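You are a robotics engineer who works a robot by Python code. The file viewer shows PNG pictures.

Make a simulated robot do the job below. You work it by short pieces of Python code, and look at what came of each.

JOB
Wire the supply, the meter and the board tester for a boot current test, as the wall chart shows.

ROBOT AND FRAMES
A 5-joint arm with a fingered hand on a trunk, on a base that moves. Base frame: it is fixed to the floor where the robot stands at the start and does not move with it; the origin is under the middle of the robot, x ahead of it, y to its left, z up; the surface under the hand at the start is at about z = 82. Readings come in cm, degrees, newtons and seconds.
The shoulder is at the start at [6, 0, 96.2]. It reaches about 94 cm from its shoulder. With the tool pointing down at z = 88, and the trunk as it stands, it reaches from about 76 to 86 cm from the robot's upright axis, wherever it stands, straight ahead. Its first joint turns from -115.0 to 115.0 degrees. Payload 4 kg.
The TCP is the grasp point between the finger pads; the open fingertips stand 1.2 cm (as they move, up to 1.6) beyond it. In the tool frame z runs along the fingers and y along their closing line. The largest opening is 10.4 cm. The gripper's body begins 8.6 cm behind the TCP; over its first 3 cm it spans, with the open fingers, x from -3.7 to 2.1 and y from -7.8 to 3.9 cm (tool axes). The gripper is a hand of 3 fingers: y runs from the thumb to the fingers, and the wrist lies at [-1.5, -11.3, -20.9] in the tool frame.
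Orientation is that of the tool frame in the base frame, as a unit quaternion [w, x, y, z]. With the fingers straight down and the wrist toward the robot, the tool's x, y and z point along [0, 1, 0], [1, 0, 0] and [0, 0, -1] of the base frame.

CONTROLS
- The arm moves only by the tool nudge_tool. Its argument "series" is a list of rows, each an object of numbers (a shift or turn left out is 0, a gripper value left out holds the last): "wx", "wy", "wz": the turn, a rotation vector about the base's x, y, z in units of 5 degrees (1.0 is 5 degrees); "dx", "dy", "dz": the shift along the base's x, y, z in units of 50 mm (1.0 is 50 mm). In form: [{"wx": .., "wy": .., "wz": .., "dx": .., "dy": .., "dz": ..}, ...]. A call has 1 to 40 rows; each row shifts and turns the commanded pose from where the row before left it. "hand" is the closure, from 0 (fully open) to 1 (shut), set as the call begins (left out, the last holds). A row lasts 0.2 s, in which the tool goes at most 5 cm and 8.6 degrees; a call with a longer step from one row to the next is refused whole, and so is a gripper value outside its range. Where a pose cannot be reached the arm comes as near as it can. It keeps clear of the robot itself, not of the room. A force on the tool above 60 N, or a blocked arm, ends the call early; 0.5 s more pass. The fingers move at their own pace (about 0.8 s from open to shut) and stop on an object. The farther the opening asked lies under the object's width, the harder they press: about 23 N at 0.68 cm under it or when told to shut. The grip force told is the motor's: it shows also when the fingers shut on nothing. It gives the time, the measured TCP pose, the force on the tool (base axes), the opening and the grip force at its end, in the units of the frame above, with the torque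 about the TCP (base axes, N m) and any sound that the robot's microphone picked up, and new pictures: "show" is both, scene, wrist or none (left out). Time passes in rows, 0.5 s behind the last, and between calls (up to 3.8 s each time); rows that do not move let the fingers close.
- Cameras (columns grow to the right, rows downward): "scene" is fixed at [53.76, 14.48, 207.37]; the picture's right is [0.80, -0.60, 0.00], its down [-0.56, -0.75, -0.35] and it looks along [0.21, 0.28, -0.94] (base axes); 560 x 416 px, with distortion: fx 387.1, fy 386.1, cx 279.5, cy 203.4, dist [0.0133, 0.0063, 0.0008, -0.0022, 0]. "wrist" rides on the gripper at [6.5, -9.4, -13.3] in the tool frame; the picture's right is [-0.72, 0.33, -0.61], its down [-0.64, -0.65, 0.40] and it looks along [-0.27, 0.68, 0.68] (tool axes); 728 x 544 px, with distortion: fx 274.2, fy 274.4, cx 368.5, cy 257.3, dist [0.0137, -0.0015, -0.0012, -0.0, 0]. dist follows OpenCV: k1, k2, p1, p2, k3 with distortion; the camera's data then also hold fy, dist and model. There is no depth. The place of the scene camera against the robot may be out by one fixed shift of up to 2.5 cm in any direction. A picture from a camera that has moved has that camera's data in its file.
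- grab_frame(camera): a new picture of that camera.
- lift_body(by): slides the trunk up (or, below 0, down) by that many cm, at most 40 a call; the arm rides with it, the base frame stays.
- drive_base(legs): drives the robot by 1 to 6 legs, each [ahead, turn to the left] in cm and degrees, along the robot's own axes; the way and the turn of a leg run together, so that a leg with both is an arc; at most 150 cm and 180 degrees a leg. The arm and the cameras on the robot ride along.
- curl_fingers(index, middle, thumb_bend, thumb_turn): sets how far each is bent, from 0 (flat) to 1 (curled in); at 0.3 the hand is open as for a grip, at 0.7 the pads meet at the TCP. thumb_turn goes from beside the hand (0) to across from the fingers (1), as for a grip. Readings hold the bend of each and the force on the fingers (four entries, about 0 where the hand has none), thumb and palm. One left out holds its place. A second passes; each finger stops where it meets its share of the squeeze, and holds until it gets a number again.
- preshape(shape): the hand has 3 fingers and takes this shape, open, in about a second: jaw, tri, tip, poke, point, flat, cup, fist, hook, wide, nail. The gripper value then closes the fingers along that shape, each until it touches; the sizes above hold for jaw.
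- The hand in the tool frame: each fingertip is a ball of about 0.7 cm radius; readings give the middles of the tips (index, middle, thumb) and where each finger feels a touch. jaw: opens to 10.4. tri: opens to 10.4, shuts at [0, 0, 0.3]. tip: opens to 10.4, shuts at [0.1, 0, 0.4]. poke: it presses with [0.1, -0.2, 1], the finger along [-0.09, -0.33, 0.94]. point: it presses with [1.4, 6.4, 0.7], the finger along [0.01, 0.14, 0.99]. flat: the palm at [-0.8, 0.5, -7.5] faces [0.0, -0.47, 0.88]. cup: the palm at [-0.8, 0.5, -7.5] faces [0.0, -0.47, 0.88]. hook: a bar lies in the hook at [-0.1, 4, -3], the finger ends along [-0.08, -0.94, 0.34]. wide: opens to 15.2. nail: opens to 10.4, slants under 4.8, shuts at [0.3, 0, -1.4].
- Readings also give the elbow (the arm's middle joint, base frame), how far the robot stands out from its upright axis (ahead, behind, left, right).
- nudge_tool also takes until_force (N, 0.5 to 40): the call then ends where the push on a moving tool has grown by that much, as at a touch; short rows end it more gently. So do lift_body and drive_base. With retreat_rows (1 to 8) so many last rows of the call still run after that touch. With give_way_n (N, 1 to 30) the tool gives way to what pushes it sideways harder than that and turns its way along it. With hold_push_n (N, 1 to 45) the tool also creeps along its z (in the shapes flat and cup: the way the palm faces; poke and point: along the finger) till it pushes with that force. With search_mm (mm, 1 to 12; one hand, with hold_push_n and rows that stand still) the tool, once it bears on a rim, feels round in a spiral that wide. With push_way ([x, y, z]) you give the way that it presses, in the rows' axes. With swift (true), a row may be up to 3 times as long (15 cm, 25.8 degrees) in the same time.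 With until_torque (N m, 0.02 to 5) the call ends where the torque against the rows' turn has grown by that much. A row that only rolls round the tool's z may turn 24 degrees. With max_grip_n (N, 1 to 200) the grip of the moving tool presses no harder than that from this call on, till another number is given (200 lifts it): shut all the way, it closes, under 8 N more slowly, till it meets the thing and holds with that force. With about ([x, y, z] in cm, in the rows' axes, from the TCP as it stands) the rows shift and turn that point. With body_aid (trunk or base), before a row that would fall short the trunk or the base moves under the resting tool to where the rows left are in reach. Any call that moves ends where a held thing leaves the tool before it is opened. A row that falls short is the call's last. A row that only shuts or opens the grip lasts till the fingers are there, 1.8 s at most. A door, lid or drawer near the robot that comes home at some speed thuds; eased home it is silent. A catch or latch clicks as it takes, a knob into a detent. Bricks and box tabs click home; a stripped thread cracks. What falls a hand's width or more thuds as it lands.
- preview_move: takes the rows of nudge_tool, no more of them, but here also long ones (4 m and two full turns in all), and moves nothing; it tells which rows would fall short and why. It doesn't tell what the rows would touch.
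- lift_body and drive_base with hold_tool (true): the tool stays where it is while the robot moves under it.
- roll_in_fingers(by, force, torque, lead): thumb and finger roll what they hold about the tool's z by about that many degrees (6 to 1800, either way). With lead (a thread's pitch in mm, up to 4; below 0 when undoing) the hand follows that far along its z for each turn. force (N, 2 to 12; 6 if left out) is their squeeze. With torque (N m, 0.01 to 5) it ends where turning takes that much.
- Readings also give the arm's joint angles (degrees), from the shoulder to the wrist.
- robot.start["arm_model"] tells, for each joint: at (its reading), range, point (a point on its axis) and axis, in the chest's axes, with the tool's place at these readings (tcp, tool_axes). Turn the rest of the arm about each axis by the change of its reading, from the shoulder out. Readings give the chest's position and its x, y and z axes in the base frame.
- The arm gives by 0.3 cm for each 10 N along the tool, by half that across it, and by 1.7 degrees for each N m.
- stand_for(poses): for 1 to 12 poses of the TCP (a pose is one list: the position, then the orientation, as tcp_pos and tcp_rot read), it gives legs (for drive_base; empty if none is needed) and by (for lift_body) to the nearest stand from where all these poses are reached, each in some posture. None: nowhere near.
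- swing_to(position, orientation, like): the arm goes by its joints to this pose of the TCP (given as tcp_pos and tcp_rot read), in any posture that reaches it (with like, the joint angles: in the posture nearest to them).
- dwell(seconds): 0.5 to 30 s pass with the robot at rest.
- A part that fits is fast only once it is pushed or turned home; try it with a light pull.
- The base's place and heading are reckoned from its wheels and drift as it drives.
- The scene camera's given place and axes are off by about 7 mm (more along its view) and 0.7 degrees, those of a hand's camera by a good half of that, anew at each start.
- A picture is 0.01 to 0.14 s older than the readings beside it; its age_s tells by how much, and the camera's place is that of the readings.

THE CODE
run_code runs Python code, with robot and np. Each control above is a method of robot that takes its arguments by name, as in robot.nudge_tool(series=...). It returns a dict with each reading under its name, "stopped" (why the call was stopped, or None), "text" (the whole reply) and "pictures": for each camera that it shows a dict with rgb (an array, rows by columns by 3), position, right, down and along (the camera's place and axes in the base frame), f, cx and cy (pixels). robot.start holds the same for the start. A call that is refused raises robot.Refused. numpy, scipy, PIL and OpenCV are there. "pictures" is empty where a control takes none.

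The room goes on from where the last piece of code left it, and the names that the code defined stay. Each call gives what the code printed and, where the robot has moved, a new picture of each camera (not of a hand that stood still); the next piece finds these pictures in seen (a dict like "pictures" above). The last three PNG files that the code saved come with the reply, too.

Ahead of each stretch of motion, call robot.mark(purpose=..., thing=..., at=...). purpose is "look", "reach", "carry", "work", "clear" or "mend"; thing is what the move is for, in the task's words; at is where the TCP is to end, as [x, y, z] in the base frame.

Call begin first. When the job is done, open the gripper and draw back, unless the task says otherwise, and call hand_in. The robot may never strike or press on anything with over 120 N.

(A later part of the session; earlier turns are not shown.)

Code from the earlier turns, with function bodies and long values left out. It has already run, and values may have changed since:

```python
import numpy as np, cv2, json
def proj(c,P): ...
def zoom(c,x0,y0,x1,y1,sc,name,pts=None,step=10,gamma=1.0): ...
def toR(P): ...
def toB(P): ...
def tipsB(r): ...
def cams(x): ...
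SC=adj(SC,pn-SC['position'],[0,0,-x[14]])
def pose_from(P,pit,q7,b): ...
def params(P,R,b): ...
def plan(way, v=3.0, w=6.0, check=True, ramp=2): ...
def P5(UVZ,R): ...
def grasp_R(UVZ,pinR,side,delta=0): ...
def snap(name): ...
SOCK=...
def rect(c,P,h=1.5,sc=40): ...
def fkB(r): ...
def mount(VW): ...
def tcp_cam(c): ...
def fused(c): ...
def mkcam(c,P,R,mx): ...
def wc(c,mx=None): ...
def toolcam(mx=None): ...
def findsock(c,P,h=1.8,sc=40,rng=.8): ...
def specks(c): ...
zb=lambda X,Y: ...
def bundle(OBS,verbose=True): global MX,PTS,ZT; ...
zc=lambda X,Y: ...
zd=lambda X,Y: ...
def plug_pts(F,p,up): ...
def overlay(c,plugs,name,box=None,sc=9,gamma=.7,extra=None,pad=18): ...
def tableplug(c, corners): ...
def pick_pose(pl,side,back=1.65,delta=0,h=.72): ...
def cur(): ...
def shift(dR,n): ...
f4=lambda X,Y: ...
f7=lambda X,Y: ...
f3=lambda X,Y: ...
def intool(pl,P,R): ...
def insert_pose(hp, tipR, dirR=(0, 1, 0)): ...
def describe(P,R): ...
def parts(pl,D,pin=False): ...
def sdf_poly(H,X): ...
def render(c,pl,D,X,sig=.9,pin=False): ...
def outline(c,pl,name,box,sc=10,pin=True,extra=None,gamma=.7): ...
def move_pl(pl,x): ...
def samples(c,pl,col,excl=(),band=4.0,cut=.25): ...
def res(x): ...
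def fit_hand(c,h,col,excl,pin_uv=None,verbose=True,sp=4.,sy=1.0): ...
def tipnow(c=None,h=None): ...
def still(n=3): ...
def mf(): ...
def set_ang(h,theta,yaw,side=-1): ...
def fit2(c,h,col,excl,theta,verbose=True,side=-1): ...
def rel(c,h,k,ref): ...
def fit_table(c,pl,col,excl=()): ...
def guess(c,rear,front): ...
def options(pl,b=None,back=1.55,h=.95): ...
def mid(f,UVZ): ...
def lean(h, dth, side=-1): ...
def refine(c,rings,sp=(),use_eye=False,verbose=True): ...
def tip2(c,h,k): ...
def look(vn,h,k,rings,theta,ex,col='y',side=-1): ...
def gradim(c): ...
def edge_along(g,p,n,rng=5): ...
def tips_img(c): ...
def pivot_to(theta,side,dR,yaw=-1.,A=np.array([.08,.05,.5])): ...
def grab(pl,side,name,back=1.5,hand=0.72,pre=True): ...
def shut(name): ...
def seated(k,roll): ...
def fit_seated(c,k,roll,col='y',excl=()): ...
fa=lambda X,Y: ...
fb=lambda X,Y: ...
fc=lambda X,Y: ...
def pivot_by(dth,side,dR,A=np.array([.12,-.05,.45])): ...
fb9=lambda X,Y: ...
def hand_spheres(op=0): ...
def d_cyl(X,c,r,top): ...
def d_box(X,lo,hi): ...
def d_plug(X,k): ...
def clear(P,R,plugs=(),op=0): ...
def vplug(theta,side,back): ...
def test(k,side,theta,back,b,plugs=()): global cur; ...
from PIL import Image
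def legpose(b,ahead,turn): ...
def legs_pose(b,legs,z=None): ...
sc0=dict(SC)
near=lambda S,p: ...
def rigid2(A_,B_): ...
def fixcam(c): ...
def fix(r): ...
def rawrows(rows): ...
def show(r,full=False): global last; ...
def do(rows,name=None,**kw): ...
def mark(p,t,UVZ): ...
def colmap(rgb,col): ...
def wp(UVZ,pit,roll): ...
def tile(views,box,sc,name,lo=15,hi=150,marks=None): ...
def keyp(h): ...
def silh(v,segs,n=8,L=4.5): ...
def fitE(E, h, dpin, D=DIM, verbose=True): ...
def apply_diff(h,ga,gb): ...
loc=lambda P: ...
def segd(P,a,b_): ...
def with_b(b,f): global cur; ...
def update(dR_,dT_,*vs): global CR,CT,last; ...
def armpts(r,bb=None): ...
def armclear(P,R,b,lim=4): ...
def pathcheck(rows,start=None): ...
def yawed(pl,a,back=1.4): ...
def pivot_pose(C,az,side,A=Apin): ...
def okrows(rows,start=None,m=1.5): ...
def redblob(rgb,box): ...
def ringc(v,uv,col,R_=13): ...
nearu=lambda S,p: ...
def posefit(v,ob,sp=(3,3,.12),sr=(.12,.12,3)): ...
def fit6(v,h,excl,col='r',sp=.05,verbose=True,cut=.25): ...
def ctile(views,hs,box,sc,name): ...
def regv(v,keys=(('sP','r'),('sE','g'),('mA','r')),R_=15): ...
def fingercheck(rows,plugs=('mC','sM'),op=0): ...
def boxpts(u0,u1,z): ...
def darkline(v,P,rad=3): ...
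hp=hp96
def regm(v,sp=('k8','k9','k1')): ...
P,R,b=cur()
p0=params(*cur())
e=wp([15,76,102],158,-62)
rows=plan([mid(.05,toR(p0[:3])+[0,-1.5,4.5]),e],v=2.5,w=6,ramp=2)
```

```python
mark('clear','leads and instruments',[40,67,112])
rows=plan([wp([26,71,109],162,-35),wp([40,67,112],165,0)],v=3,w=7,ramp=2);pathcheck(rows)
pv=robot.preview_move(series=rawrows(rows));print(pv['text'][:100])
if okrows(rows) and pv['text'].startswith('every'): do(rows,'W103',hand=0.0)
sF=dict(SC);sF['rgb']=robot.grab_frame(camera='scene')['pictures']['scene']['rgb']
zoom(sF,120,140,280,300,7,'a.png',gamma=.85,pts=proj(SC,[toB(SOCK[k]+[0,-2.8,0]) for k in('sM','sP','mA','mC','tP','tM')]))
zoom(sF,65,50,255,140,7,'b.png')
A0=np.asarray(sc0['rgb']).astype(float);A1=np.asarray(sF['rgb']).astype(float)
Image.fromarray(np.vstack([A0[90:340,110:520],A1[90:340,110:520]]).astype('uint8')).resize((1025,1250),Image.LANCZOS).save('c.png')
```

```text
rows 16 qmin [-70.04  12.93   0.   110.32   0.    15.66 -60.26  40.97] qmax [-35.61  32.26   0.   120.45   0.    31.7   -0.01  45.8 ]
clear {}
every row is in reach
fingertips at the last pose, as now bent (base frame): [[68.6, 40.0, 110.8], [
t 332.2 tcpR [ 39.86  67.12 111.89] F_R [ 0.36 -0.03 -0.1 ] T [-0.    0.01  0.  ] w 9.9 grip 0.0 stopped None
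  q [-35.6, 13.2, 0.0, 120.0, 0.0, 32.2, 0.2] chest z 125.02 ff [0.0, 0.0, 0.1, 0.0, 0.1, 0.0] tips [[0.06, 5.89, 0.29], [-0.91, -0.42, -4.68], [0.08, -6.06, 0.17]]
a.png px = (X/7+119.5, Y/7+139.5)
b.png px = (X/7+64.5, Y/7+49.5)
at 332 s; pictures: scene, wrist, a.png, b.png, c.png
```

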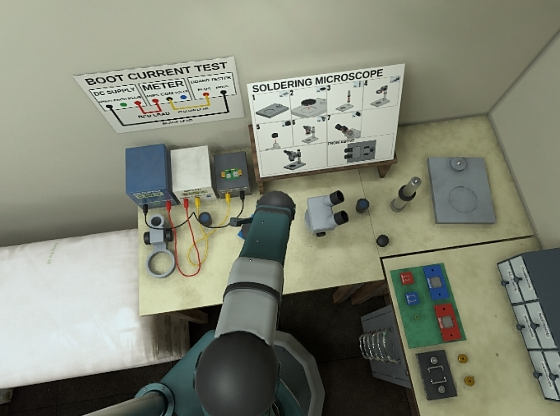

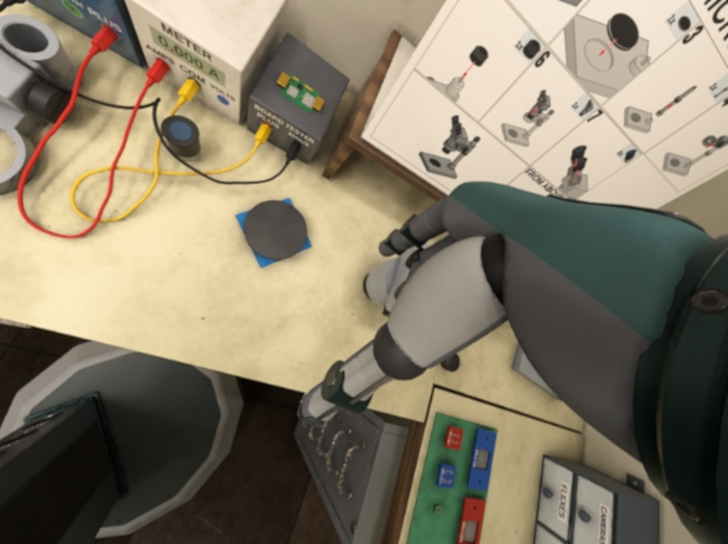

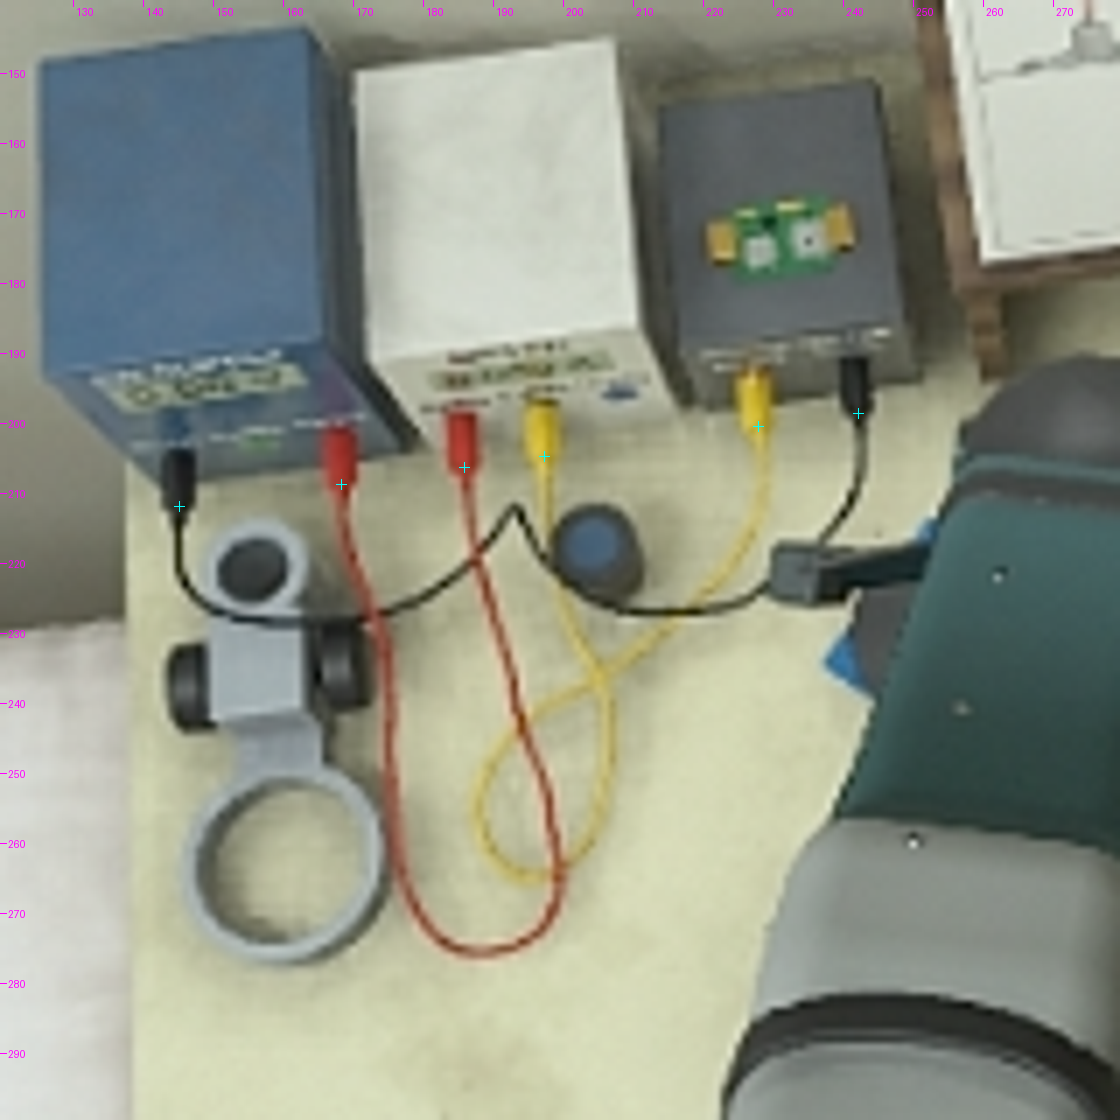

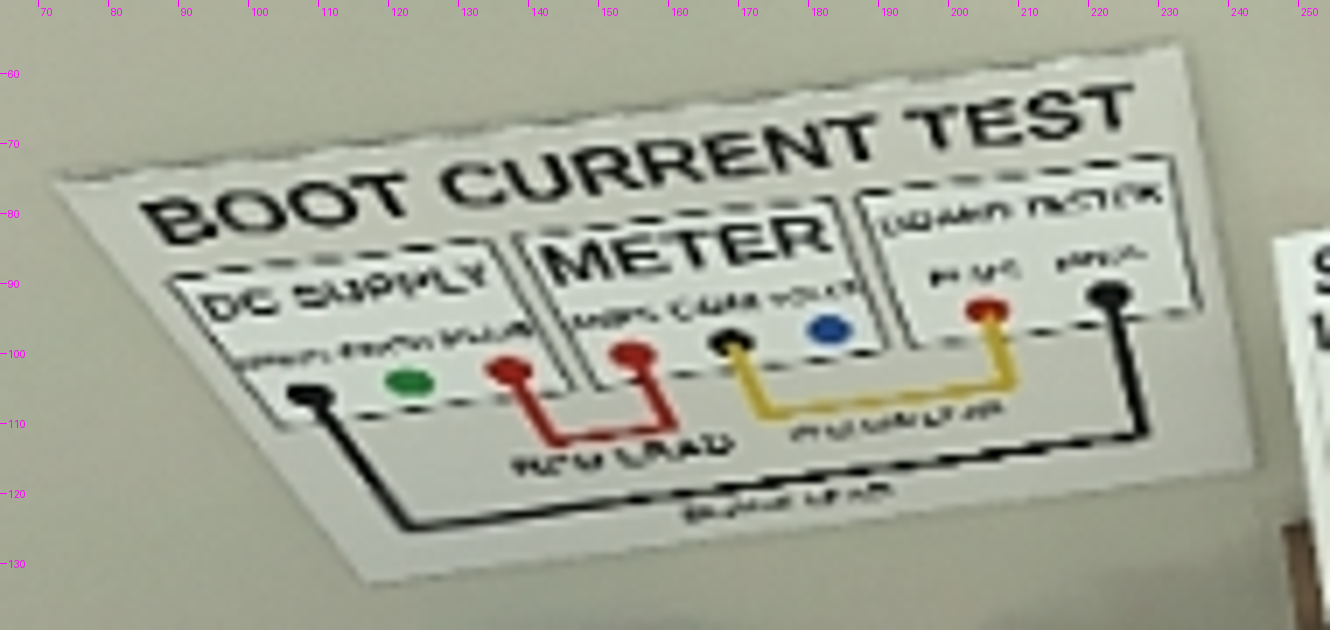

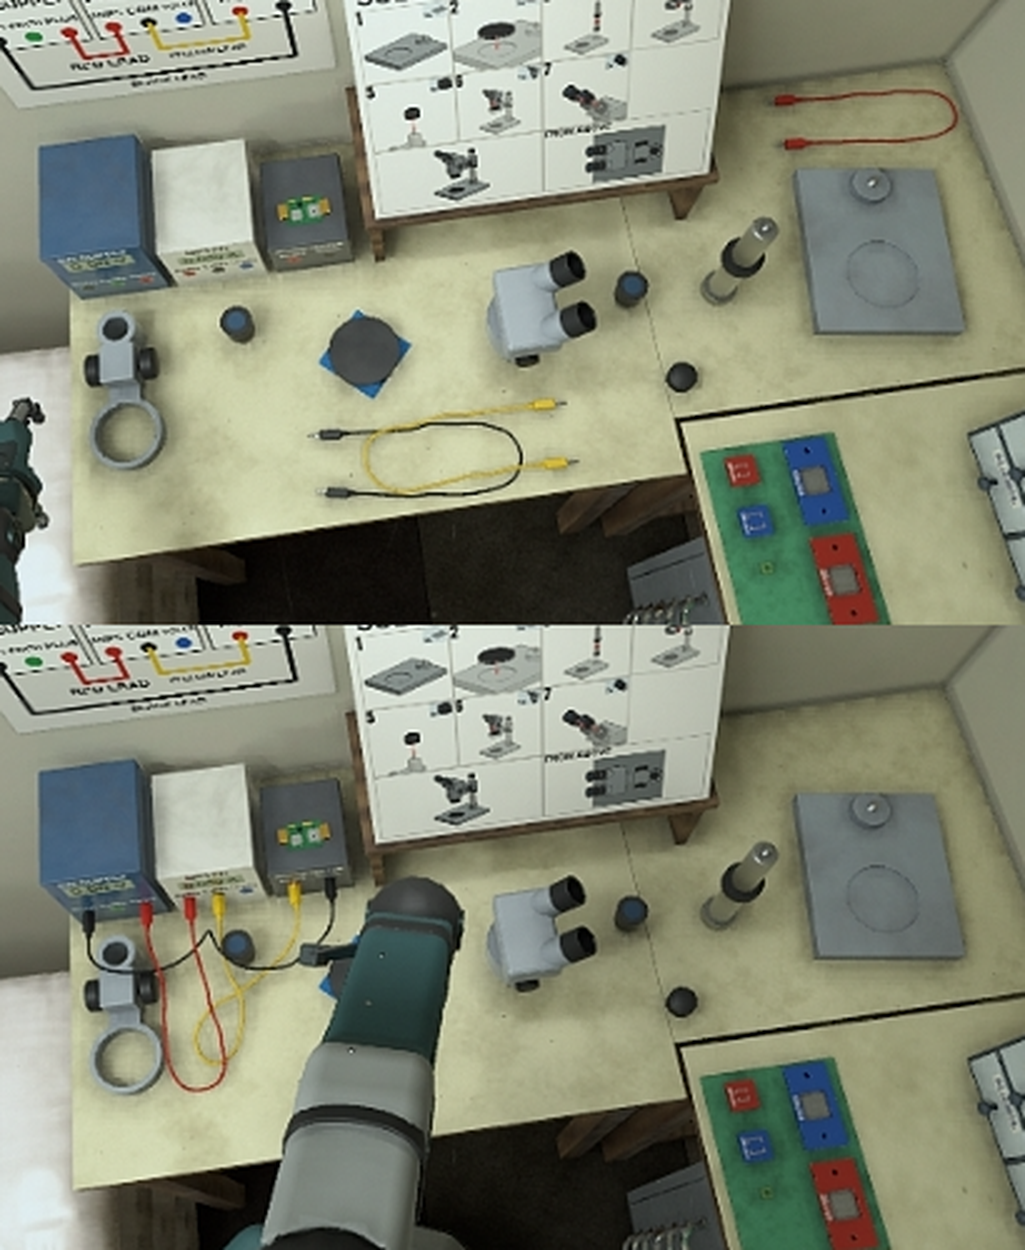

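Request:
hand_in()

```text
Handed in.
```

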